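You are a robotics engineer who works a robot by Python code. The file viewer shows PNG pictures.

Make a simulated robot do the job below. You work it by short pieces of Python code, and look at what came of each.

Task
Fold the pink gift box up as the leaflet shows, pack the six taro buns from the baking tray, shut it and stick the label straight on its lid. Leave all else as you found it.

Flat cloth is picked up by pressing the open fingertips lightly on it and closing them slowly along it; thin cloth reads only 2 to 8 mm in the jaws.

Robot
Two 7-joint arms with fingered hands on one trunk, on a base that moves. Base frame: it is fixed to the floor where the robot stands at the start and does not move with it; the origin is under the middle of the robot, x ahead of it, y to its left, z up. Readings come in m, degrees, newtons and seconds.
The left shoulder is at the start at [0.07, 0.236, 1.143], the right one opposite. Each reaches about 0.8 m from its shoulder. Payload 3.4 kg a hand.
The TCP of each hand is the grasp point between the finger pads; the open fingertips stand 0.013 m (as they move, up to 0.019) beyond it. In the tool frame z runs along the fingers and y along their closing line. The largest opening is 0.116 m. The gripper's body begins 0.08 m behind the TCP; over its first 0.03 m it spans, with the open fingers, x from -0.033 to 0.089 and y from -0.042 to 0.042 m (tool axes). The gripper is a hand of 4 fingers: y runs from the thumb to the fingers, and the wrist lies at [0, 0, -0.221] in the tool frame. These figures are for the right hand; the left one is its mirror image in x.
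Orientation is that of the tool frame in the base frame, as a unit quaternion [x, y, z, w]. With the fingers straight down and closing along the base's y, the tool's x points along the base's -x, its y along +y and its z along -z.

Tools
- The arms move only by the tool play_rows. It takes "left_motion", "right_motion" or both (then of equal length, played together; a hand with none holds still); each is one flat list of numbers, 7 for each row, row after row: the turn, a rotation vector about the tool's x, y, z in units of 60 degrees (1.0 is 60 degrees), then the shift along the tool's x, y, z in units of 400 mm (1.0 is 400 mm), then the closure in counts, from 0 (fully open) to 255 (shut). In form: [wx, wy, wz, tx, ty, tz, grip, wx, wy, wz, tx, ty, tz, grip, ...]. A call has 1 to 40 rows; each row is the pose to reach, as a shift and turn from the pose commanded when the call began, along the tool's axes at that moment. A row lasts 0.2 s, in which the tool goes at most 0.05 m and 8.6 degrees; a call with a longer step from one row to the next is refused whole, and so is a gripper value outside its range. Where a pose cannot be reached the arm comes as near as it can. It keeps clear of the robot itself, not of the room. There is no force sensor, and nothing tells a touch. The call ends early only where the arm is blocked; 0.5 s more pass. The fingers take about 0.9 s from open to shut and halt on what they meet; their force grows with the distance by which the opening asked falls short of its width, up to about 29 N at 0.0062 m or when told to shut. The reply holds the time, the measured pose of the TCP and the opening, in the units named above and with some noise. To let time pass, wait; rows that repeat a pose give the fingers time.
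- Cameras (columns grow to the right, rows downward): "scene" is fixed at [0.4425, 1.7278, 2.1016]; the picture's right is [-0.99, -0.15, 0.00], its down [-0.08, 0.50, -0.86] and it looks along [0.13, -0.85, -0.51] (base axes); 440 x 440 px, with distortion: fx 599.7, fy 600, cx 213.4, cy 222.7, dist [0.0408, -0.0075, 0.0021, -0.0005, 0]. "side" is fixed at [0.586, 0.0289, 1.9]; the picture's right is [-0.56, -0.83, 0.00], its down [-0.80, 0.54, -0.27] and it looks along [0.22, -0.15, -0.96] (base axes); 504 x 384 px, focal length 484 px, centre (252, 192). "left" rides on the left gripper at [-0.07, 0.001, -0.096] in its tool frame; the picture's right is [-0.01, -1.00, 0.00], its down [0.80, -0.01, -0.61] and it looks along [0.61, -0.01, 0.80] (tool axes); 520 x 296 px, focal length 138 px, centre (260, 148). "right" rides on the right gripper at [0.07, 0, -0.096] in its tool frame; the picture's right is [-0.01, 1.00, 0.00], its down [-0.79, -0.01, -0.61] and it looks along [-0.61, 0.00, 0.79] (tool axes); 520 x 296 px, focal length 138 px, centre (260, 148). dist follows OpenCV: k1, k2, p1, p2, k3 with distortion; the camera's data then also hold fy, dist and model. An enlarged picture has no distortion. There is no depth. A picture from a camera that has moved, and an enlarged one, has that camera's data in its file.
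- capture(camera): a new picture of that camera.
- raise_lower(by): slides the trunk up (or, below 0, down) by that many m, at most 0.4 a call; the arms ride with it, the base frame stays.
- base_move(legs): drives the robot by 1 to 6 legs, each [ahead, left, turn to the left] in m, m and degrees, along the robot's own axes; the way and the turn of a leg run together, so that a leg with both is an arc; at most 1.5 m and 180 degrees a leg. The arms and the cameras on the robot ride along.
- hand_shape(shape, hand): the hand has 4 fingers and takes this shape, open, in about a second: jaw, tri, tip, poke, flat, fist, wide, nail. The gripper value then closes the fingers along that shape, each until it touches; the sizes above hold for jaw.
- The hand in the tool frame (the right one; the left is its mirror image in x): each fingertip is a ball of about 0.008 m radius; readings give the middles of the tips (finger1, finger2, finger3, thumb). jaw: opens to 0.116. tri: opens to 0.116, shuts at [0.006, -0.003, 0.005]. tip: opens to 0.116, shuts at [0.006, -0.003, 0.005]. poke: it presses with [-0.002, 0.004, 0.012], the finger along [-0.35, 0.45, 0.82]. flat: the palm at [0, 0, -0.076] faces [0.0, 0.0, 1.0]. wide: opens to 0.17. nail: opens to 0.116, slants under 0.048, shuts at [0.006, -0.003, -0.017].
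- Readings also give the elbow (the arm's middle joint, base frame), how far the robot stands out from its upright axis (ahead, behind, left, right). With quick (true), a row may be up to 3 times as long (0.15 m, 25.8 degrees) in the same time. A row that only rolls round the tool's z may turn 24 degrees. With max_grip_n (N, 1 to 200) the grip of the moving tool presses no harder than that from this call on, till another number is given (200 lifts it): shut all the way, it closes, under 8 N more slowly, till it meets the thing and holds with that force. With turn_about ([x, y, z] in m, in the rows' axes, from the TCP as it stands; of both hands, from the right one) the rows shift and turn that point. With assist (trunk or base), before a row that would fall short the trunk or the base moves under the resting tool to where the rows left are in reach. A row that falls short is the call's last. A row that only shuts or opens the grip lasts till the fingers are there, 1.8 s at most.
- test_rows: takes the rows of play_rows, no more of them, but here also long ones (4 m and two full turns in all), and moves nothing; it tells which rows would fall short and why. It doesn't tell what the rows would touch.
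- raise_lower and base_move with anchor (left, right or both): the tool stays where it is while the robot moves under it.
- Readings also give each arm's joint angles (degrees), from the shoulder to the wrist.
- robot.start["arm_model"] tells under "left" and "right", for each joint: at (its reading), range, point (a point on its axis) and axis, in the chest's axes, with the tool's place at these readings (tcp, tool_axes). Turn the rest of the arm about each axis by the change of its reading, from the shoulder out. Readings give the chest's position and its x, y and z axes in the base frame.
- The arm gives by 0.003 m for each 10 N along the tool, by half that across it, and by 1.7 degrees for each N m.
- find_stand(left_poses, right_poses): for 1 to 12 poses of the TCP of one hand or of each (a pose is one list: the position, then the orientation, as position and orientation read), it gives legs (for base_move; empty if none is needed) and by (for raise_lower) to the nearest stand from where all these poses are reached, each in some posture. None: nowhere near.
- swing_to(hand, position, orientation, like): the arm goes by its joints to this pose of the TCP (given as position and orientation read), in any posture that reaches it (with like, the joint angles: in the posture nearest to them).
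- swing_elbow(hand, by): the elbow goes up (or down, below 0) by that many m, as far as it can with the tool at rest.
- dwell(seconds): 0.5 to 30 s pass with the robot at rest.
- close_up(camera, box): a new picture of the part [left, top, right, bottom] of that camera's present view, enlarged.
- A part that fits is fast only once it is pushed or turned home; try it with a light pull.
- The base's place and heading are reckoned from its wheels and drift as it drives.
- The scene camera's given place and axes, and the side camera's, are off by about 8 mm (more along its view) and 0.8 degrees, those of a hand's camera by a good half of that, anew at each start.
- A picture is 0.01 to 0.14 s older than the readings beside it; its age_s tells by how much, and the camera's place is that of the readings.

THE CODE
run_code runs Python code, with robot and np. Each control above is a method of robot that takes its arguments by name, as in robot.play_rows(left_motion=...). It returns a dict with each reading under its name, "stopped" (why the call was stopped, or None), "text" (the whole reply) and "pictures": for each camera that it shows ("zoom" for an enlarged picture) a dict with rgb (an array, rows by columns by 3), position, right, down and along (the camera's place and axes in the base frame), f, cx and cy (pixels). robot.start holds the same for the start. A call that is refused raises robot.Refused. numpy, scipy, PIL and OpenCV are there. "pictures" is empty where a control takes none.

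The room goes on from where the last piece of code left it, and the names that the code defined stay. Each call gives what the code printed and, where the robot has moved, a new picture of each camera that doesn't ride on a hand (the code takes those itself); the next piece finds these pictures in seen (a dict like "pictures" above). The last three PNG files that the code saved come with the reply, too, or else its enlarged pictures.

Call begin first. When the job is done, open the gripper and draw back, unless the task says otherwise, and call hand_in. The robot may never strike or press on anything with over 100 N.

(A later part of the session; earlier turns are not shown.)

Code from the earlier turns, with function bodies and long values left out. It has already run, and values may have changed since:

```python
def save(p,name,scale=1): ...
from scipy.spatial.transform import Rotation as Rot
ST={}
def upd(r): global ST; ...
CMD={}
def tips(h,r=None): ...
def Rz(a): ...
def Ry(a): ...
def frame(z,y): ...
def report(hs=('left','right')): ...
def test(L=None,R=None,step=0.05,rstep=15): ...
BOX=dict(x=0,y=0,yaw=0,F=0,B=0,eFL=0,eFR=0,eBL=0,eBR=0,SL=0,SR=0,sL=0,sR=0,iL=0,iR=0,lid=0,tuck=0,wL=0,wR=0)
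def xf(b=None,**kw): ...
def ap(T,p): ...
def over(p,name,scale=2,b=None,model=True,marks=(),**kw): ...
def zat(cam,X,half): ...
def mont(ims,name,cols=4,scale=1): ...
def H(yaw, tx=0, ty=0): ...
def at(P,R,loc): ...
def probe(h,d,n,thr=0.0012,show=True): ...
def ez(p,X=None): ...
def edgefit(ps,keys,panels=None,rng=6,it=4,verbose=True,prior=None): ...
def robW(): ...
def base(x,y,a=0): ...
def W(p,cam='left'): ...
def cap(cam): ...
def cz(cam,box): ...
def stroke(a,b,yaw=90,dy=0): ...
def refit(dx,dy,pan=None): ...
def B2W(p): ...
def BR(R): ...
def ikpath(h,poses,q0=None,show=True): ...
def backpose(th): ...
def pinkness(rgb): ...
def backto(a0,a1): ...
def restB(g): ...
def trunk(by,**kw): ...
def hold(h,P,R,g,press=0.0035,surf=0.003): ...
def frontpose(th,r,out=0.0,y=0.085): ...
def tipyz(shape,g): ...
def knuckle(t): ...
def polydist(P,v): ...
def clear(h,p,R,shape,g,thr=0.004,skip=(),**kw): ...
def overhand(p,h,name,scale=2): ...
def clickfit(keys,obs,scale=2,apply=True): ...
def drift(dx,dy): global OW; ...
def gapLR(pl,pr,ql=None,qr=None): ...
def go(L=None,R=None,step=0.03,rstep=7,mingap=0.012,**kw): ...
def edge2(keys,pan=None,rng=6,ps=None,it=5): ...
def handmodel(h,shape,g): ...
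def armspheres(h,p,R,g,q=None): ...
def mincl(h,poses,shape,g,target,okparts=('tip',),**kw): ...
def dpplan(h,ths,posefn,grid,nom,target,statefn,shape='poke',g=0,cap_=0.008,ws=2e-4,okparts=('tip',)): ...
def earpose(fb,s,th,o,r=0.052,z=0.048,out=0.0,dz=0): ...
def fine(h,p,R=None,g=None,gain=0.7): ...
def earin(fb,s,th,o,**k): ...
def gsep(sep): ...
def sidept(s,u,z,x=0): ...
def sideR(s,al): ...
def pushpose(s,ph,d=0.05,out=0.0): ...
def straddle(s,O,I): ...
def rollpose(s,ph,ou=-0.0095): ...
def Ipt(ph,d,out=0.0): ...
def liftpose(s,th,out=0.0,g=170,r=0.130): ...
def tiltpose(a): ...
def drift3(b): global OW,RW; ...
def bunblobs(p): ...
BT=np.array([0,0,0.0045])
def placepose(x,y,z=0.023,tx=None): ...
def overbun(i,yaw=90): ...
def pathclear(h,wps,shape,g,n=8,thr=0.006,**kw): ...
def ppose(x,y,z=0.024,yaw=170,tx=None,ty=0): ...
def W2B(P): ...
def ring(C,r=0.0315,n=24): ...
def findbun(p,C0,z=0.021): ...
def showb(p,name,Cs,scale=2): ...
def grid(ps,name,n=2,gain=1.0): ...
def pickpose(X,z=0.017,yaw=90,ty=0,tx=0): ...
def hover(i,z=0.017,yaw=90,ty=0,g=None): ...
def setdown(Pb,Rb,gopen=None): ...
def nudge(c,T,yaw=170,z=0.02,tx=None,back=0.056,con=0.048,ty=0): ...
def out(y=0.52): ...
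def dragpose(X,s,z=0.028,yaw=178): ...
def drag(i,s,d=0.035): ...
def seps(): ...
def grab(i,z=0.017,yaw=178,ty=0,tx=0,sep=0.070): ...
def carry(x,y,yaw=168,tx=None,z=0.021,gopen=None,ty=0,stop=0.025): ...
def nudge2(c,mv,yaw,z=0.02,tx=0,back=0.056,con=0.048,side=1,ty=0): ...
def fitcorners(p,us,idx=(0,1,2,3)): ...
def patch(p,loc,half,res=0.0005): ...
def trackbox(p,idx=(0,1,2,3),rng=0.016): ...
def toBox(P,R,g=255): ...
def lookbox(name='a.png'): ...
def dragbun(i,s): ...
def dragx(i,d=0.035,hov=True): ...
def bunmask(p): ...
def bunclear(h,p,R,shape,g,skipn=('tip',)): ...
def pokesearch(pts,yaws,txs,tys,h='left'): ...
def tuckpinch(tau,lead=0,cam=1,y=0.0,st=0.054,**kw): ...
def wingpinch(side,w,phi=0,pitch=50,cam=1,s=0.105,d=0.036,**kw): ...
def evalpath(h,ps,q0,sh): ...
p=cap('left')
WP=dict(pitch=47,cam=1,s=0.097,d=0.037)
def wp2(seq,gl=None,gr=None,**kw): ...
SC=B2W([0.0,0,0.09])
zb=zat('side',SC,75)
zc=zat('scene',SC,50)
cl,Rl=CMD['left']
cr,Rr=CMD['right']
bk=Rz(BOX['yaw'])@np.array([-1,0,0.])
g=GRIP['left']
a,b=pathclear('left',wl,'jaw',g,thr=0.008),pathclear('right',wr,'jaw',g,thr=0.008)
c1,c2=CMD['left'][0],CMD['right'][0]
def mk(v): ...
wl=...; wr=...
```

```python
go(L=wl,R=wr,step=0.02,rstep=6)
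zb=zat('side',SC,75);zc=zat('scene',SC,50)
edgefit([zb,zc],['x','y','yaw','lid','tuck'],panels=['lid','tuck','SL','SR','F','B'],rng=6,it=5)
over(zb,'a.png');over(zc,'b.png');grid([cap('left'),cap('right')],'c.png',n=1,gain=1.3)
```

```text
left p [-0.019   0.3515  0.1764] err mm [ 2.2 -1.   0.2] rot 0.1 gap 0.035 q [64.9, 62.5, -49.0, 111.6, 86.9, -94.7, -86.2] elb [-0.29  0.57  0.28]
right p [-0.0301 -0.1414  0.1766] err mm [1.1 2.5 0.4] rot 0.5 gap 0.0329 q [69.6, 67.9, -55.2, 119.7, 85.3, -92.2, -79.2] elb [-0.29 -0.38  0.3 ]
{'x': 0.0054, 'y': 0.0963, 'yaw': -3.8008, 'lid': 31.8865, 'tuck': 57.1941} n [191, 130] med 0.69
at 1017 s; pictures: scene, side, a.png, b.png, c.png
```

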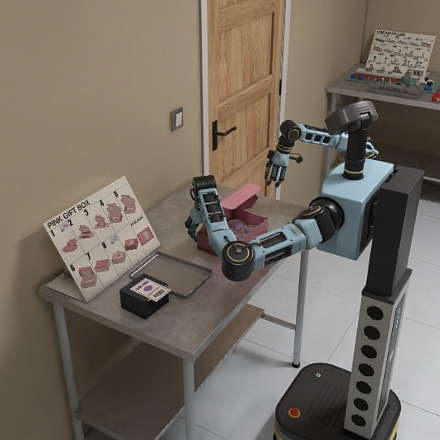

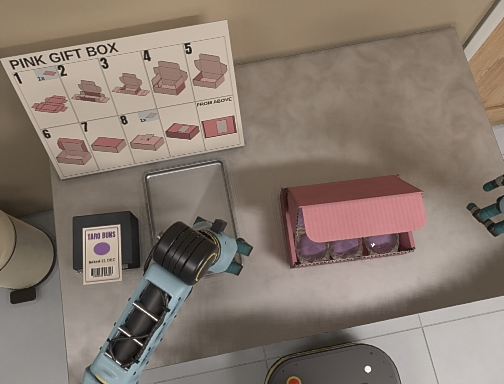

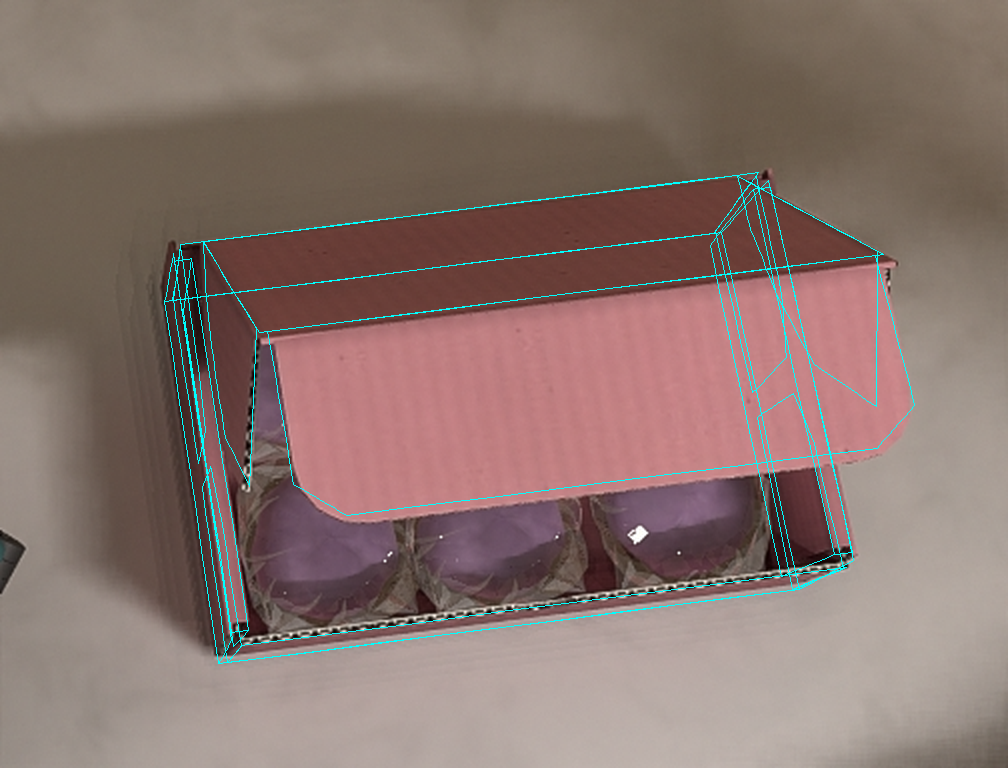

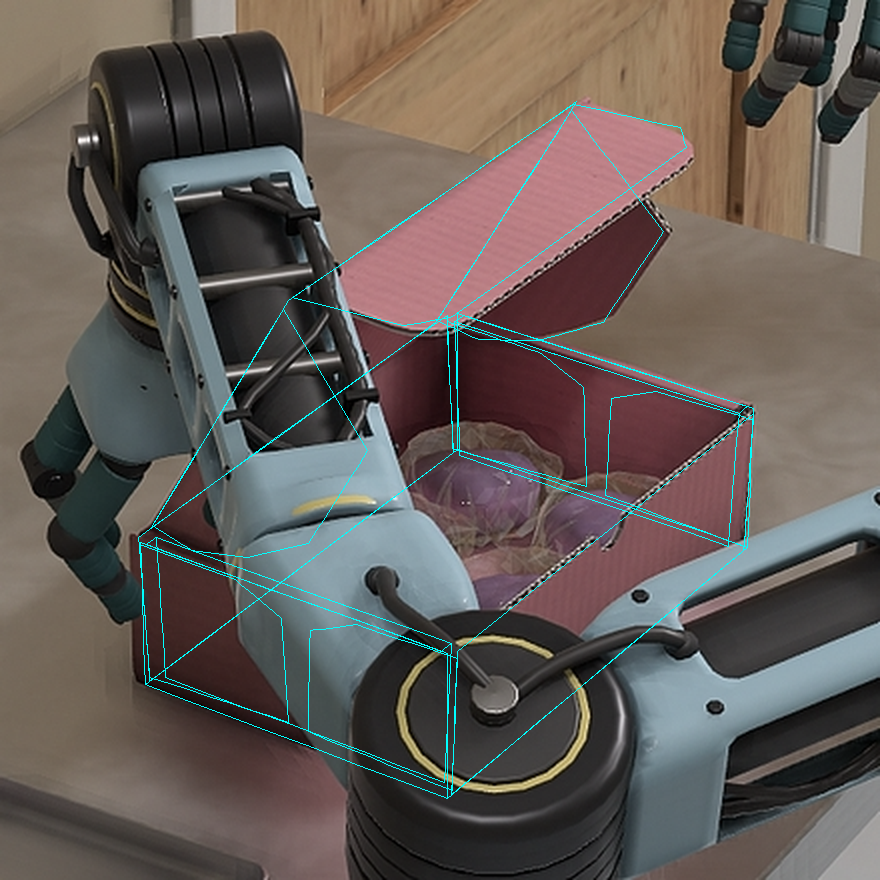

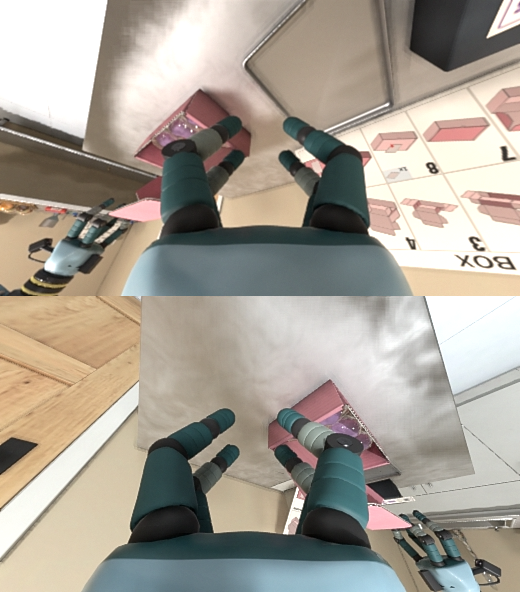

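```python
BOX['tuck']=60
RT,AU,TF=0.040,0.030,101
def lowtip(tau,r=RT): a=np.radians(tau);return np.array([0.3006+r*np.cos(a)+0.0095*np.sin(a),r*np.sin(a)-0.0095*np.cos(a)])  # lid frame: (x, z) with z to the inside
U0=np.array([0.3006-AU,-0.0095]);SEP=float(np.linalg.norm(lowtip(TF)-U0));GP=gsep(SEP);print(SEP,GP)
def pusher(phi,tau,rot=0,lift=0,y=0.0,cam=1):
    T=xf(lid=phi)['lid'];f=lambda q:ap(T,[[q[0],y,q[1]+0.0015]])[0]
    Lw=f(lowtip(tau));e=f(lowtip(TF))-f(U0);e/=np.linalg.norm(e);ay=T[:3,1]
    if rot:
        Up=Lw-e*SEP;e=Rot.from_rotvec(ay*np.radians(rot)).apply(e);Lw=Up+e*SEP
    zd=np.cross(ay,e);zd*=-np.sign(zd[2]) if abs(zd[2])>0.2 else 1
    R=frame(zd,cam*e);return at(Lw-e*SEP/2,R,BT)-R[:,2]*lift,R
def backstop(gap=0.0,z=0.058,tx=-7,y=0.0,yaw=0):
    R=BR(H(yaw,tx));loc=np.array([0.019,0,0.0045]);loc[0]*=-np.sign((Rz(-BOX['yaw'])@R)[0,0])
    return at(B2W([0.078+0.0015+0.008+z*np.cos(np.radians(BOX['B']))+gap,y,z]),R,loc),R
PS=[(32,60,0),(42,70,0),(52,80,0),(57,92,0),(61,101,0),(72,101,0),(72,101,30),(82,101,36),(91,101,42)]
for ph,t,ro in PS:
    P,R=pusher(ph,t,ro);print(ph,t,P.round(3),R[:,2].round(2),R[:,0].round(2),clear('left',P,R,'jaw',GP,thr=0.005,lid=ph,tuck=t if ph<73 else 92))
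for dx in (0.04,0.06,0.08):
    for dz in (0,0.05):
        for dy in (0,0.04):
            sh=np.array([dx,dy,dz])
            e,m,qs=evalpath('left',[(np.array([-0.03,0.25,0.25]),H(100))]+[pusher(*a) for a in PS],ST['left_joint angles'],sh)
            e2,m2,q2=evalpath('right',[(np.array([0.05,-0.1,0.2]),H(20)),backstop(0.01,0.15),backstop()],ST['right_joint angles'],sh)
            print(dx,dy,dz,round(e,1),round(m),round(e2,1),round(m2),qs[5].round(0),q2[-1].round(0))
```

```text
0.05968721461709498 158.96345062621361
32 60 [0.004 0.096 0.218] [-0.05  0.   -1.  ] [-0.07 -1.   -0.  ] {'tuck:tip+': -0.0}
42 70 [-0.02   0.098  0.194] [ 0.12 -0.01 -0.99] [-0.07 -1.    0.  ] {'tuck:tip+': -0.3}
52 80 [-0.037  0.099  0.167] [ 0.29 -0.02 -0.96] [-0.07 -1.    0.  ] {'lid:tip-': 2.3, 'tuck:tip+': -0.5}
57 92 [-0.04   0.099  0.149] [ 0.37 -0.02 -0.93] [-0.07 -1.   -0.  ] {'lid:tip-': -0.3, 'tuck:tip+': -0.7}
61 101 [-0.04   0.099  0.136] [ 0.44 -0.03 -0.9 ] [-0.07 -1.   -0.  ] {'lid:tip-': -1.1, 'tuck:tip+': -0.9}
72 101 [-0.049  0.1    0.111] [ 0.6  -0.04 -0.8 ] [-0.07 -1.    0.  ] {'lid:tip-': -1.1, 'tuck:tip+': -0.9}
72 101 [-0.053  0.1    0.126] [ 0.12 -0.01 -0.99] [-0.07 -1.    0.  ] {'lid:tip-': -0.6}
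82 101 [-0.06   0.101  0.104] [ 0.19 -0.01 -0.98] [-0.07 -1.   -0.  ] {'lid:tip-': -0.5}
91 101 [-0.064  0.101  0.084] [ 0.24 -0.02 -0.97] [-0.07 -1.    0.  ] {'lid:tip-': -0.3}
0.04 0 0 0.0 2 0.1 3 [ 87.  20. -86. 119.  63. -95. -87.] [ 79.  -4. -74.  36.  75. -96. -47.]
0.04 0.04 0 0.0 2 0.0 3 [ 88.  11. -88. 112.  63. -95. -86.] [ 77.   5. -73.  47.  75. -98. -46.]
0.04 0 0.05 0.0 2 0.1 9 [ 75.  20. -86. 119.  51. -96. -90.] [ 75.  -7. -74.  29.  72. -91. -51.]
0.04 0.04 0.05 0.0 2 0.0 9 [ 78.  12. -88. 112.  52. -96. -87.] [ 73.   3. -74.  42.  72. -93. -48.]
0.06 0 0 0.0 2 0.0 3 [ 88.  20. -87. 123.  64. -97. -84.] [ 77.   2. -74.  49.  76. -97. -40.]
0.06 0.04 0 0.0 2 0.0 3 [ 89.  11. -88. 116.  64. -96. -82.] [ 76.  10. -73.  57.  76. -99. -40.]
0.06 0 0.05 0.0 2 0.0 8 [ 76.  20. -87. 122.  51. -98. -86.] [ 73.   0. -75.  45.  73. -92. -43.]
0.06 0.04 0.05 0.0 2 0.0 9 [ 78.  11. -89. 115.  53. -97. -84.] [ 71.   9. -74.  54.  72. -94. -42.]
0.08 0 0 0.0 2 0.0 3 [ 88.  19. -87. 126.  64. -98. -80.] [ 76.   6. -75.  59.  77. -98. -35.]
0.08 0.04 0 0.0 2 0.0 3 [ 90.  10. -88. 119.  65. -97. -78.] [ 74.  14. -73.  66.  77. -99. -35.]
0.08 0 0.05 0.0 2 0.0 8 [ 76.  19. -89. 126.  52. -99. -82.] [ 71.   5. -76.  56.  73. -93. -37.]
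0.08 0.04 0.05 0.0 2 0.0 9 [ 79.  10. -91. 118.  54. -98. -80.] [ 70.  13. -74.  63.  73. -95. -38.]
at 1017 s; pictures: none, as the robot has not moved
```

```python
trunk(0.05);base(-0.44,0.142)
go(L=[([0.0,0.42,0.20],H(95,0,-25))],R=[([0.02,-0.13,0.22],H(85,0,25))]);upd(robot.dwell(seconds=0.5))
zb=zat('side',SC,62);zc=zat('scene',SC,42)
b0=dict(BOX)
edgefit([zb,zc],['x','y','yaw','lid','tuck','F','B'],panels=['lid','tuck','SL','SR','F','B'],rng=7,it=6)
over(zb,'a.png');over(zc,'b.png');save(zb,'c.png',2)
```

```text
None [0.2158, -0.0496, 1.233]
None (array([-0.443 ,  0.1452]), np.float64(1.0836049676408486))
left p [0.0015 0.4201 0.1999] err mm [ 1.5  0.1 -0.1] rot 0.2 gap 0.035 q [56.5, 69.5, -45.3, 104.7, 103.9, -92.3, -143.1] elb [-0.27  0.63  0.33]
right p [ 0.0204 -0.1286  0.2188] err mm [ 0.4  1.4 -1.2] rot 0.6 gap 0.0329 q [64.1, 69.4, -50.5, 101.3, 106.1, -93.7, -142.5] elb [-0.25 -0.34  0.34]
{'x': 0.0121, 'y': 0.0948, 'yaw': -4.0747, 'lid': 25.8699, 'tuck': 60.1988, 'F': 83.5224, 'B': 92.987} n [156, 132] med 0.27
at 1022 s; pictures: scene, side, a.png, b.png, c.png
```

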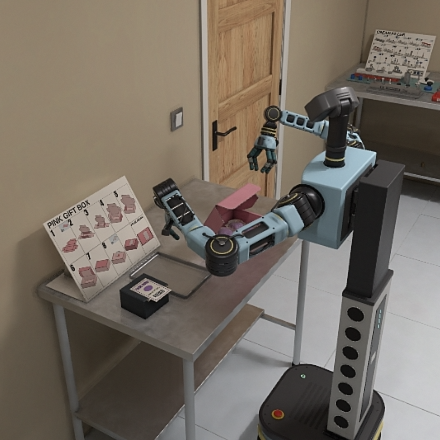

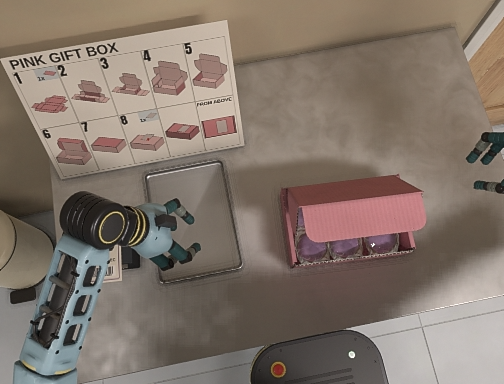

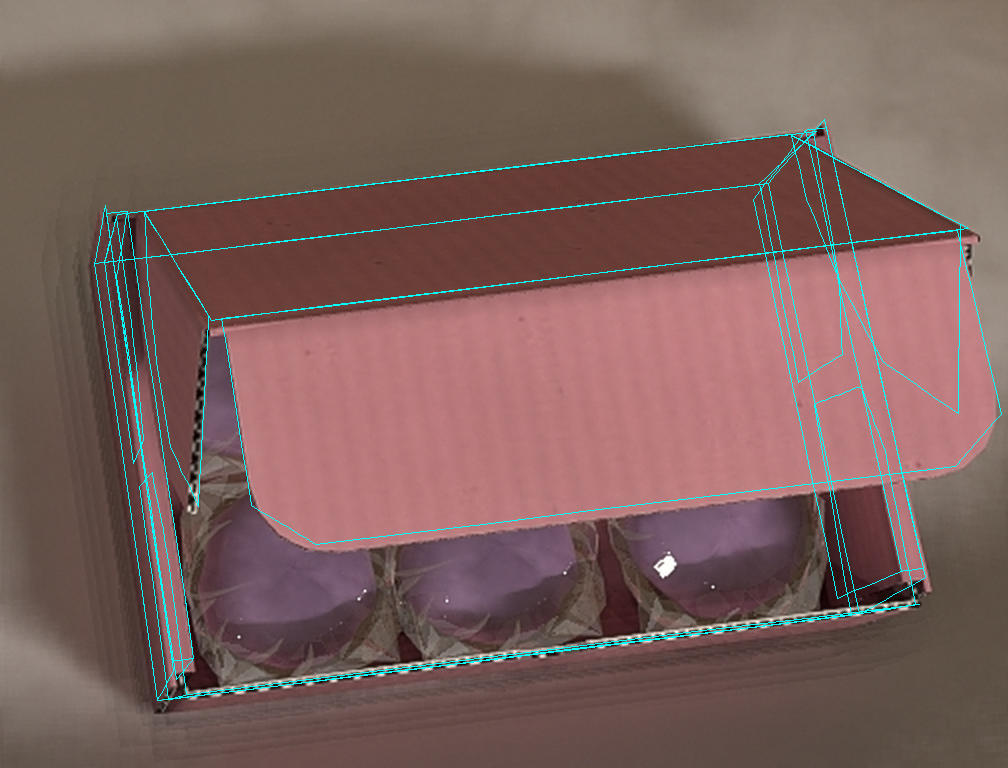

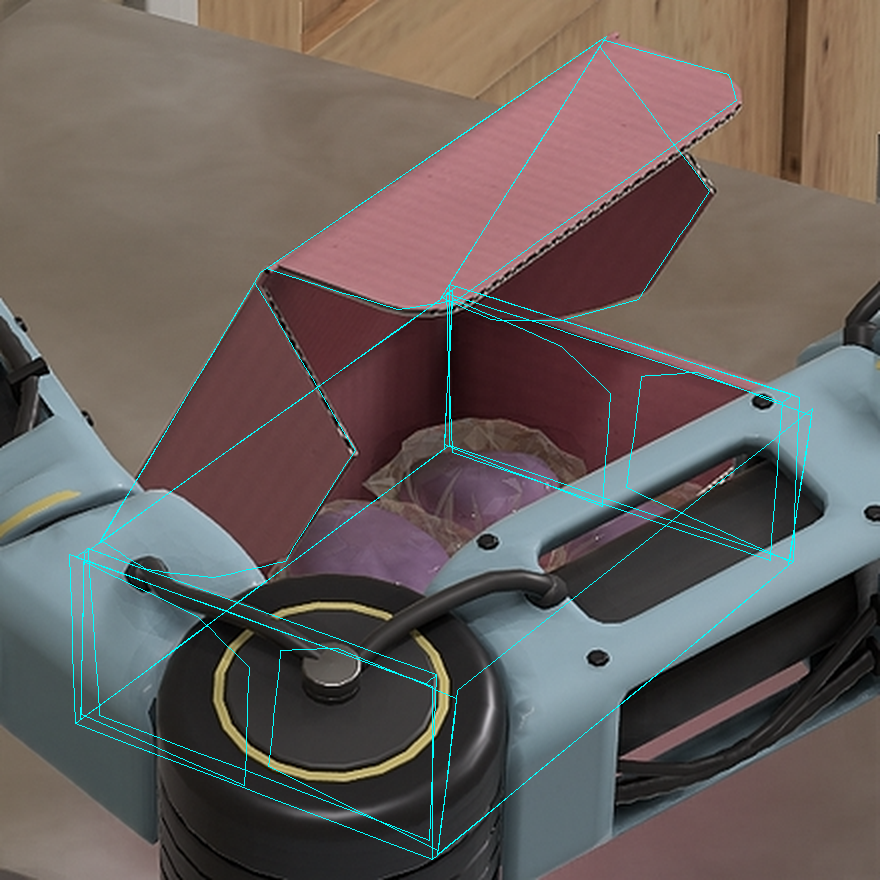

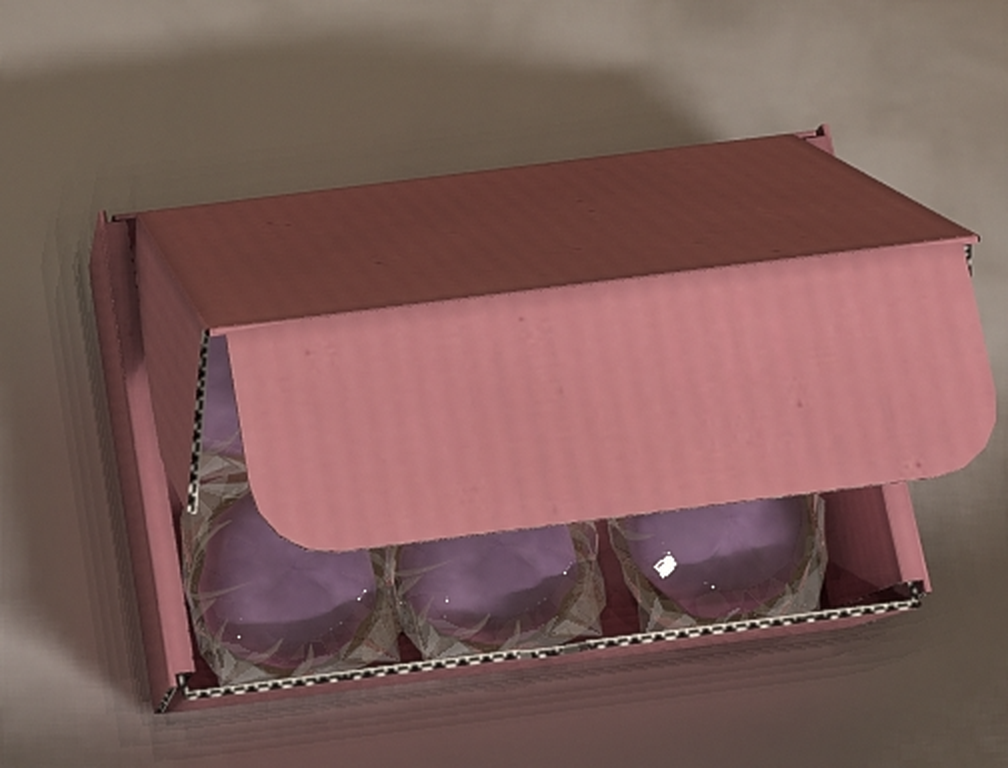

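```python
BOX.update(b0);trackbox(zb,(2,3))
edgefit([zb,zc],['lid','tuck','B'],panels=['lid','tuck'],rng=7,it=6)
over(zb,'a.png')
zl=zat('left',B2W([0,0.11,0.07]),75);zr=zat('right',B2W([0,-0.11,0.07]),75);over(zl,'b.png');over(zr,'c.png');print(BOX)
```

```text
2 0.9 [4.  1.5] | 3 0.71 [2.  1.5] | box [ 0.0084  0.0969 -4.2841] res mm [ 0.  0. -0. -0.]
{'lid': 28.92, 'tuck': 54.392, 'B': 89.9293} n [67, 103] med 0.3
{'x': np.float64(0.008394017164441667), 'y': np.float64(0.09693994651072084), 'yaw': np.float64(-4.284125175944819), 'F': np.float64(88.05089393507438), 'B': np.float64(89.92933284277997), 'eFL': 90, 'eFR': 90, 'eBL': 90, 'eBR': 90, 'SL': 90, 'SR': 90, 'sL': 90, 'sR': 90, 'iL': 90, 'iR': 90, 'lid': np.float64(28.919972660780726), 'tuck': np.float64(54.39203617759573), 'wL': 85, 'wR': 85}
at 1022 s; pictures: a.png, b.png, c.png
```

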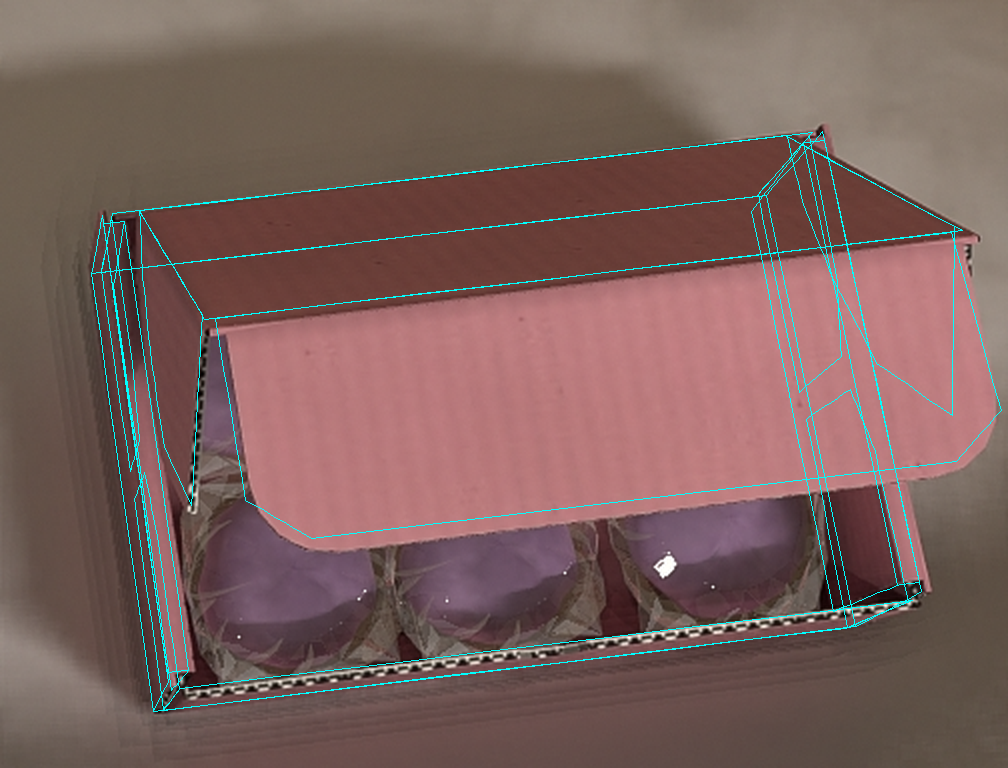

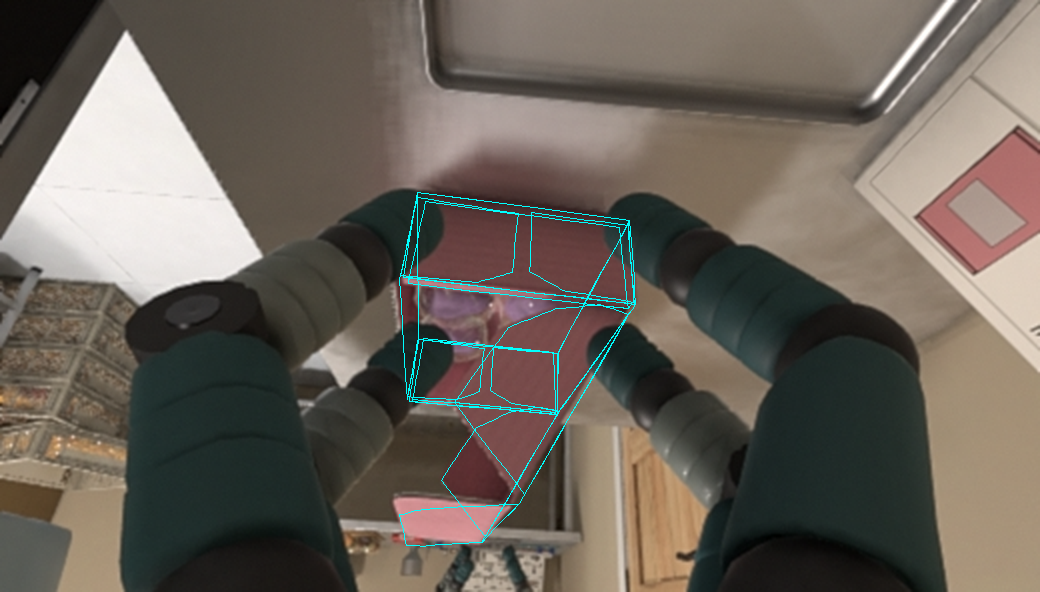

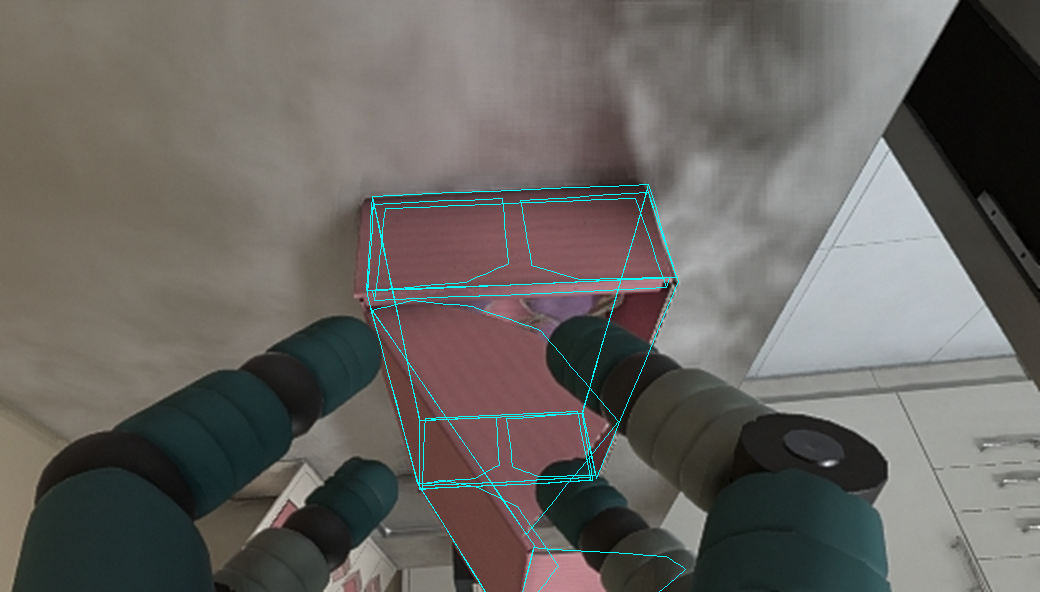

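```python
BOX.update(lid=30,tuck=61)
P,R=pusher(30,61,lift=0.03)
w=[([0.0,0.30,0.28],H(90,0,-5),GP),(P+[0,0.05,0.025],R),(P,R)]
print(pathclear('left',w,'jaw',GP));_=ikpath('left',w)
go(L=w,max_grip_n=200);fine('left',pusher(30,61,lift=0.014)[0],R);upd(robot.dwell(seconds=0.5));report(['left']);print(seps(),SEP)
p=cap('left');over(p,'a.png');over(zat('scene',SC+[0,0,0.04],45),'b.png')
```

```text
{}
Traceback (most recent call last):
  File "code181", line 4, in <module>
    print(pathclear('left',w,'jaw',GP));_=ikpath('left',w)
                                          ~~~~~~^^^^^^^^^^
  File "code34", line 11, in ikpath
    for p,R in poses:
        ^^^
ValueError: too many values to unpack (expected 2)
at 1022 s; pictures: none, as the robot has not moved
```

```python
_=ikpath('left',[a[:2] for a in w])
go(L=w,max_grip_n=200);fine('left',pusher(30,61,lift=0.014)[0],R);upd(robot.dwell(seconds=0.5));report(['left']);print(seps(),SEP)
p=cap('left');over(p,'a.png');over(zat('scene',SC+[0,0,0.04],45),'b.png')
```

```text
[  83.   40.  -59.  104.   94. -113. -117.] 0.0 0.0 elb [-0.15  0.54  0.36]
[  89.   10.  -68.   84.   89. -113. -111.] 0.0 0.0 elb [-0.1   0.41  0.38]
[  89.    1.  -71.   77.   86. -109. -110.] 0.0 0.0 elb [-0.1   0.37  0.37]
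left p [0.0055 0.0972 0.2448] err mm [ 3.5 -0.3 -1.4] rot 0.2 gap 0.0428 q [99.3, 4.3, -84.3, 77.4, 99.9, -99.1, -110.9] elb [-0.1   0.38  0.42]
left p [0.0019 0.0973 0.2298] err mm [ 0.4 -0.2 -0.4] rot 0.2 gap 0.0428 q [97.7, 5.3, -85.0, 79.6, 98.7, -97.7, -110.0] elb [-0.1   0.38  0.41]
(0.0586, 0.059) 0.05968721461709498
at 1028 s; pictures: scene, side, a.png, b.png
```

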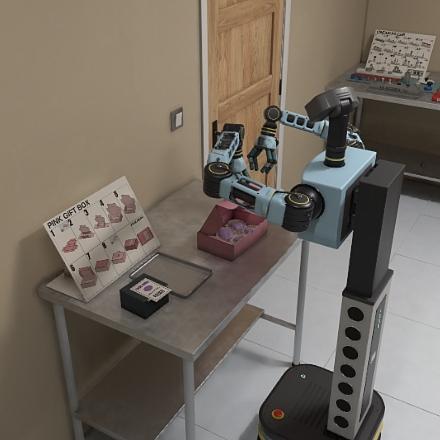

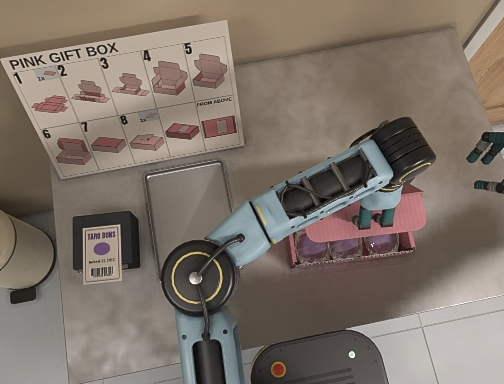

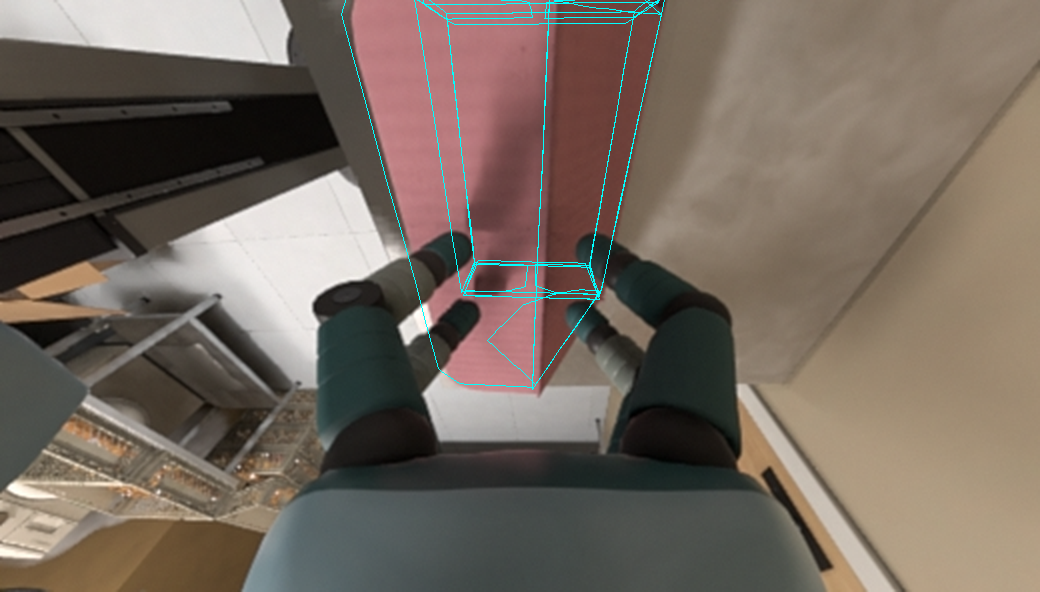

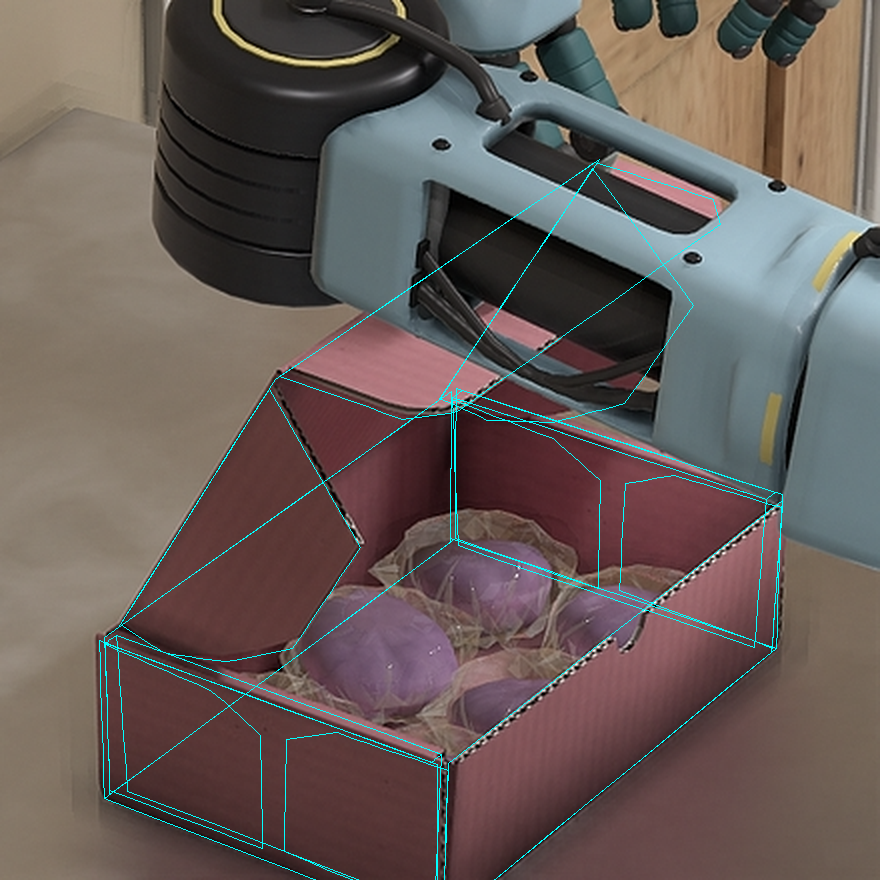

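```python
OFF=np.array([0.0015,0,0])
def pp(seq): return [(pusher(*a)[0]+OFF,pusher(*a)[1]) for a in seq]
go(L=pp([(30,59),(35,63),(40,68),(45,73),(50,78)]),step=0.006,rstep=4)
zc=zat('scene',SC,42);zb=zat('side',SC,62)
over(zc,'a.png',lid=50,tuck=78);over(zb,'b.png',lid=50,tuck=78);over(cap('left'),'c.png',lid=50,tuck=78)
```

```text
left p [-0.0393  0.1007  0.1665] err mm [-1.5  0.2 -0.1] rot 0.3 gap 0.0431 q [96.5, 11.2, -94.5, 109.2, 77.0, -86.0, -86.1] elb [-0.1   0.41  0.4 ]
at 1031 s; pictures: scene, side, a.png, b.png, c.png
```

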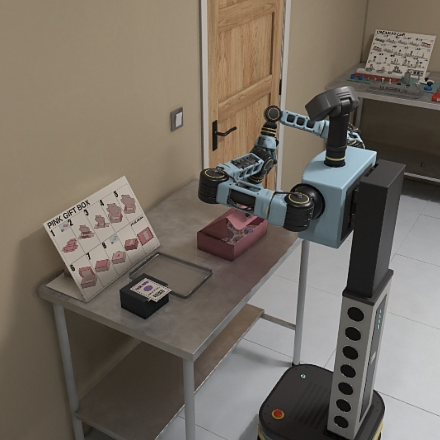

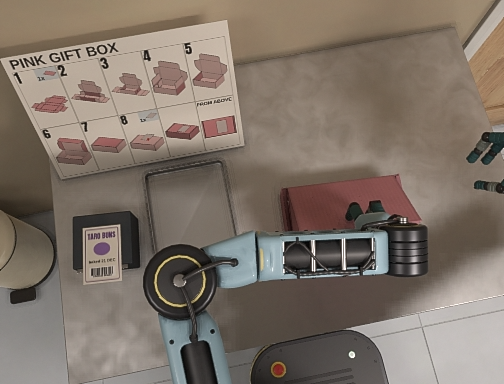

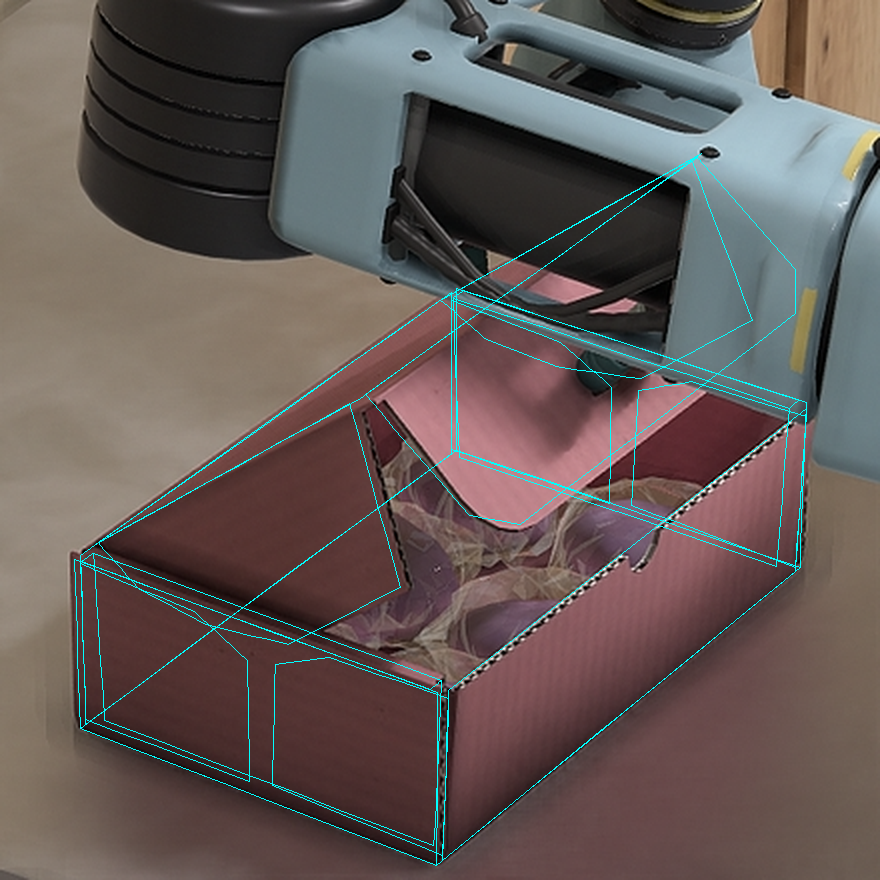

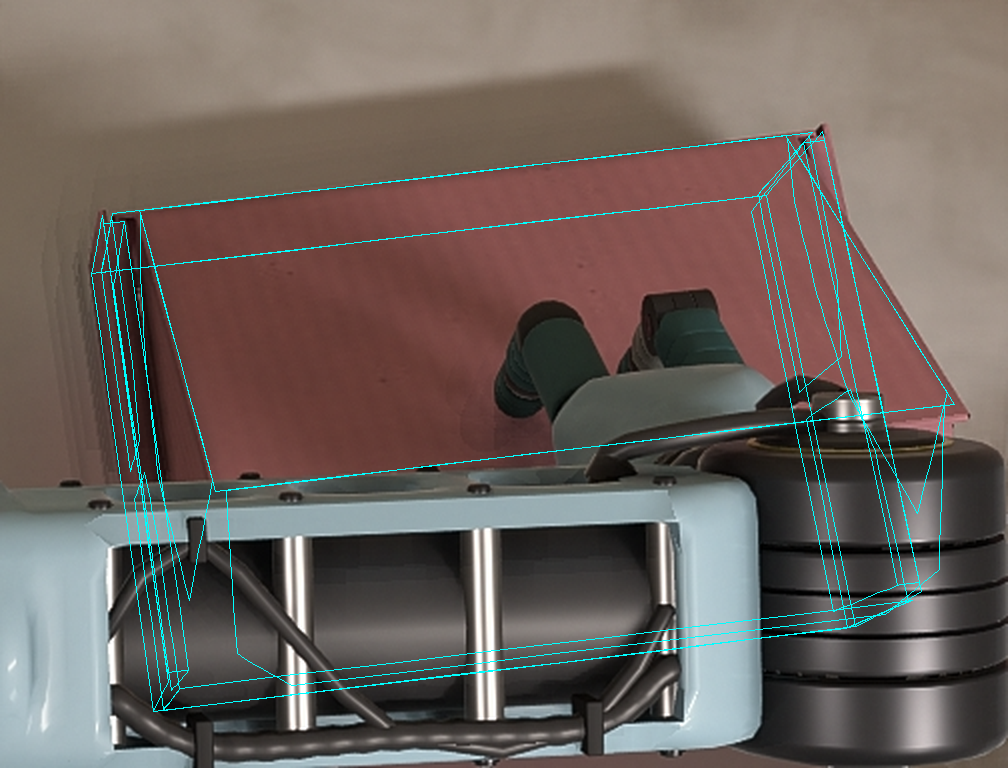

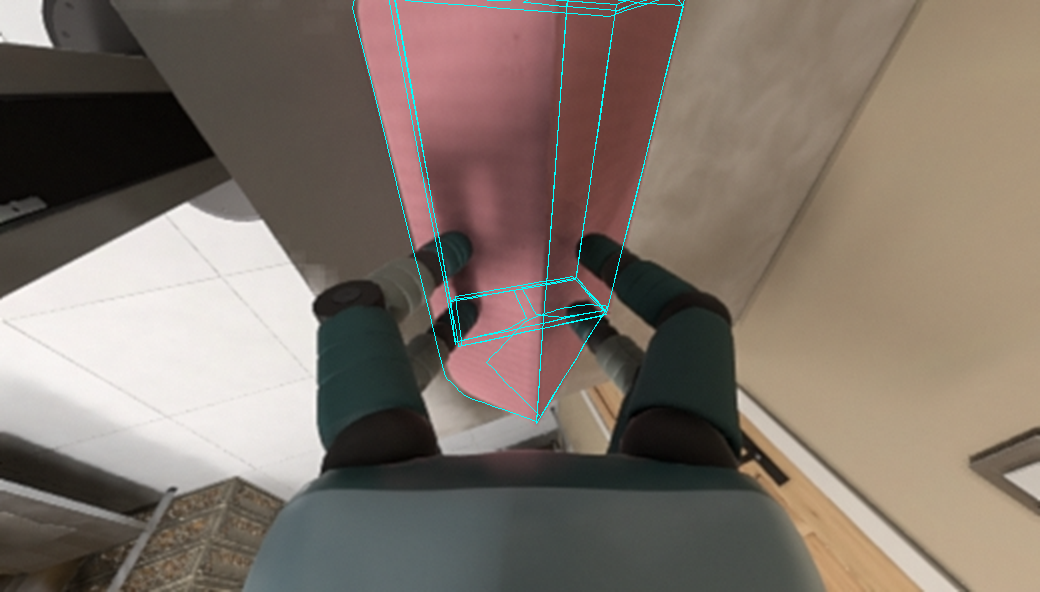

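```python
BOX.update(lid=52,tuck=77)
gb=gsep(0.09)
Pb_,Rb_=backstop(0.008,z=0.056,tx=-6)
w=[([0.10,-0.12,0.17],H(45,-3),gb),([0.15,-0.03,0.13],Rb_),(Pb_+[0.02,0,0.035],Rb_),(Pb_+[0.008,0,0.005],Rb_)]
print(pathclear('right',w+[(Pb_,Rb_)],'jaw',gb,thr=0.012));_=ikpath('right',[a[:2] for a in w])
go(R=w,step=0.025,max_grip_n=200);fine('right',Pb_,Rb_);upd(robot.dwell(seconds=0.5));report()
print([W2B(t) for t in tips('right')])
zc=zat('scene',B2W([0.07,0,0.07]),32);zb=zat('side',B2W([0.08,0,0.07]),50)
over(zc,'a.png');over(zb,'b.png');over(cap('right'),'c.png')
```

```text
{'B:tip+': 8.0, 'B:tip-': 8.0, 'B:mid-': 8.3, 'B:mid+': 8.3, 'lid:mid-': 8.3, 'lid:mid+': 8.3, 'lid:tip+': 10.1, 'lid:tip-': 10.1}
[  76.   44.  -66.   80.   79. -104. -101.] 0.0 0.0 elb [-0.15 -0.26  0.33]
[  77.   20.  -68.   52.   73. -101.  -56.] 0.0 0.0 elb [-0.1  -0.16  0.33]
[ 77.   1. -71.  37.  71. -95. -51.] 0.0 0.0 elb [-0.1  -0.06  0.32]
[ 73.   3. -72.  42.  70. -93. -48.] 0.0 0.0 elb [-0.1  -0.08  0.3 ]
right p [0.1294 0.0922 0.0633] err mm [-1.6  3.8 -0.2] rot 0.4 gap 0.0746 q [73.0, 4.1, -72.0, 44.8, 70.4, -93.8, -46.4] elb [-0.1  -0.08  0.3 ]
left p [-0.0406  0.0996  0.1666] err mm [-2.7 -0.9 -0. ] rot 0.3 gap 0.0432 q [96.7, 11.2, -94.1, 109.5, 77.4, -86.3, -85.9] elb [-0.11  0.41  0.4 ]
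right p [0.1215 0.0881 0.0579] err mm [-1.5 -0.2 -0.6] rot 0.2 gap 0.0746 q [71.4, 7.0, -72.0, 50.4, 70.1, -93.7, -44.1] elb [-0.1  -0.09  0.29]
[array([0.0938, 0.0448, 0.0537]), array([0.1311, 0.0444, 0.0512]), array([ 0.1316, -0.0446,  0.0504]), array([ 0.0939, -0.0457,  0.0553])]
at 1038 s; pictures: scene, side, a.png, b.png, c.png
```

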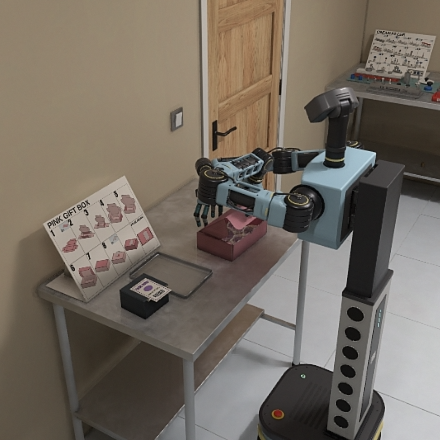

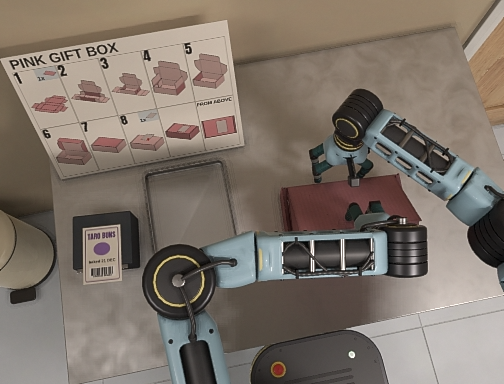

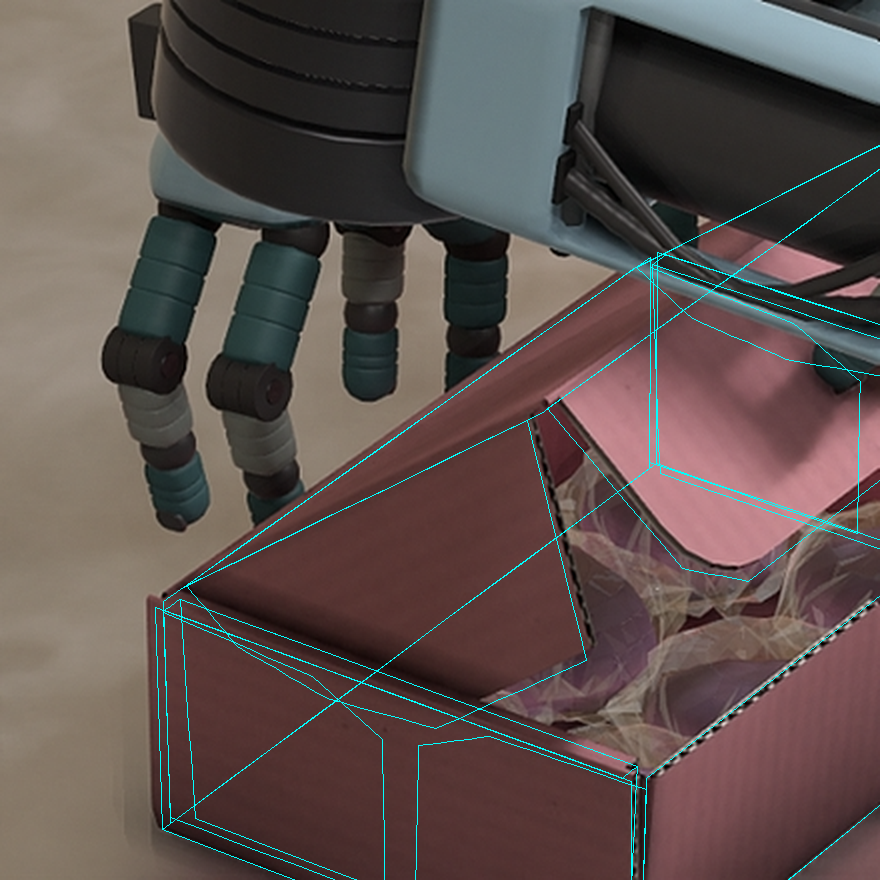

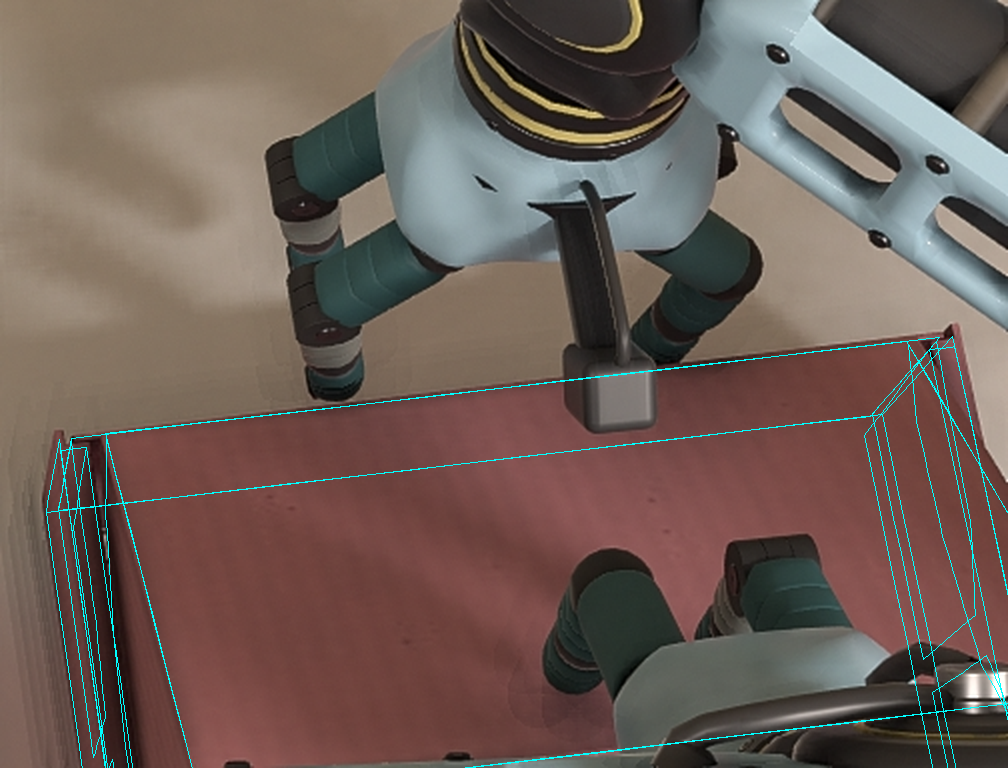

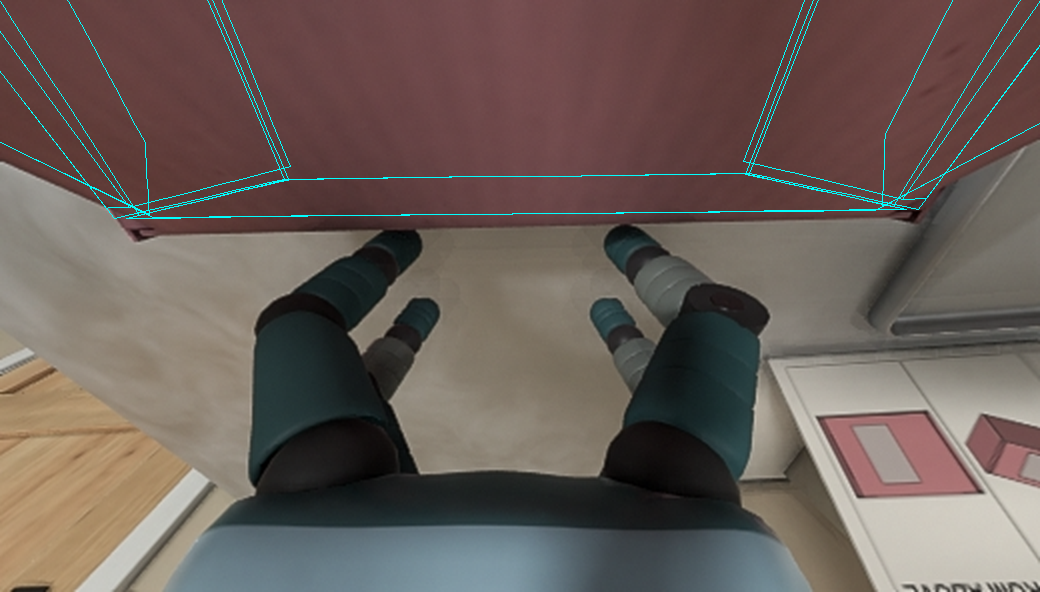

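```python
Pb_,Rb_=backstop(0.003,z=0.057,tx=-6);go(R=[(Pb_,Rb_)],step=0.003,quiet=True)
go(L=pp([(51,82),(53,88),(55,95),(57,101)]),step=0.005,rstep=4);upd(robot.dwell(seconds=0.5));report();print(seps())
zc=zat('scene',B2W([-0.03,0.04,0.09]),32)
over(zc,'a.png',lid=57,tuck=101);p=cap('left');over(p,'b.png',lid=57,tuck=101);over(zat('side',SC,62),'c.png',lid=57,tuck=101)
```

```text
left p [-0.0401  0.1015  0.1391] err mm [-3.   1.1  0.5] rot 0.3 gap 0.0436 q [95.4, 10.5, -99.6, 113.9, 66.7, -84.3, -78.9] elb [-0.1   0.41  0.39]
left p [-0.04    0.1014  0.1389] err mm [-2.8  0.9  0.3] rot 0.3 gap 0.0432 q [95.4, 10.5, -99.6, 113.9, 66.7, -84.3, -78.9] elb [-0.1   0.41  0.39]
right p [0.1186 0.0875 0.0599] err mm [ 0.6 -1.2  0.4] rot 0.2 gap 0.0739 q [71.2, 7.9, -71.9, 52.3, 70.1, -94.1, -43.4] elb [-0.1  -0.1   0.29]
(0.0589, 0.0604)
at 1042 s; pictures: scene, side, a.png, b.png, c.png
```

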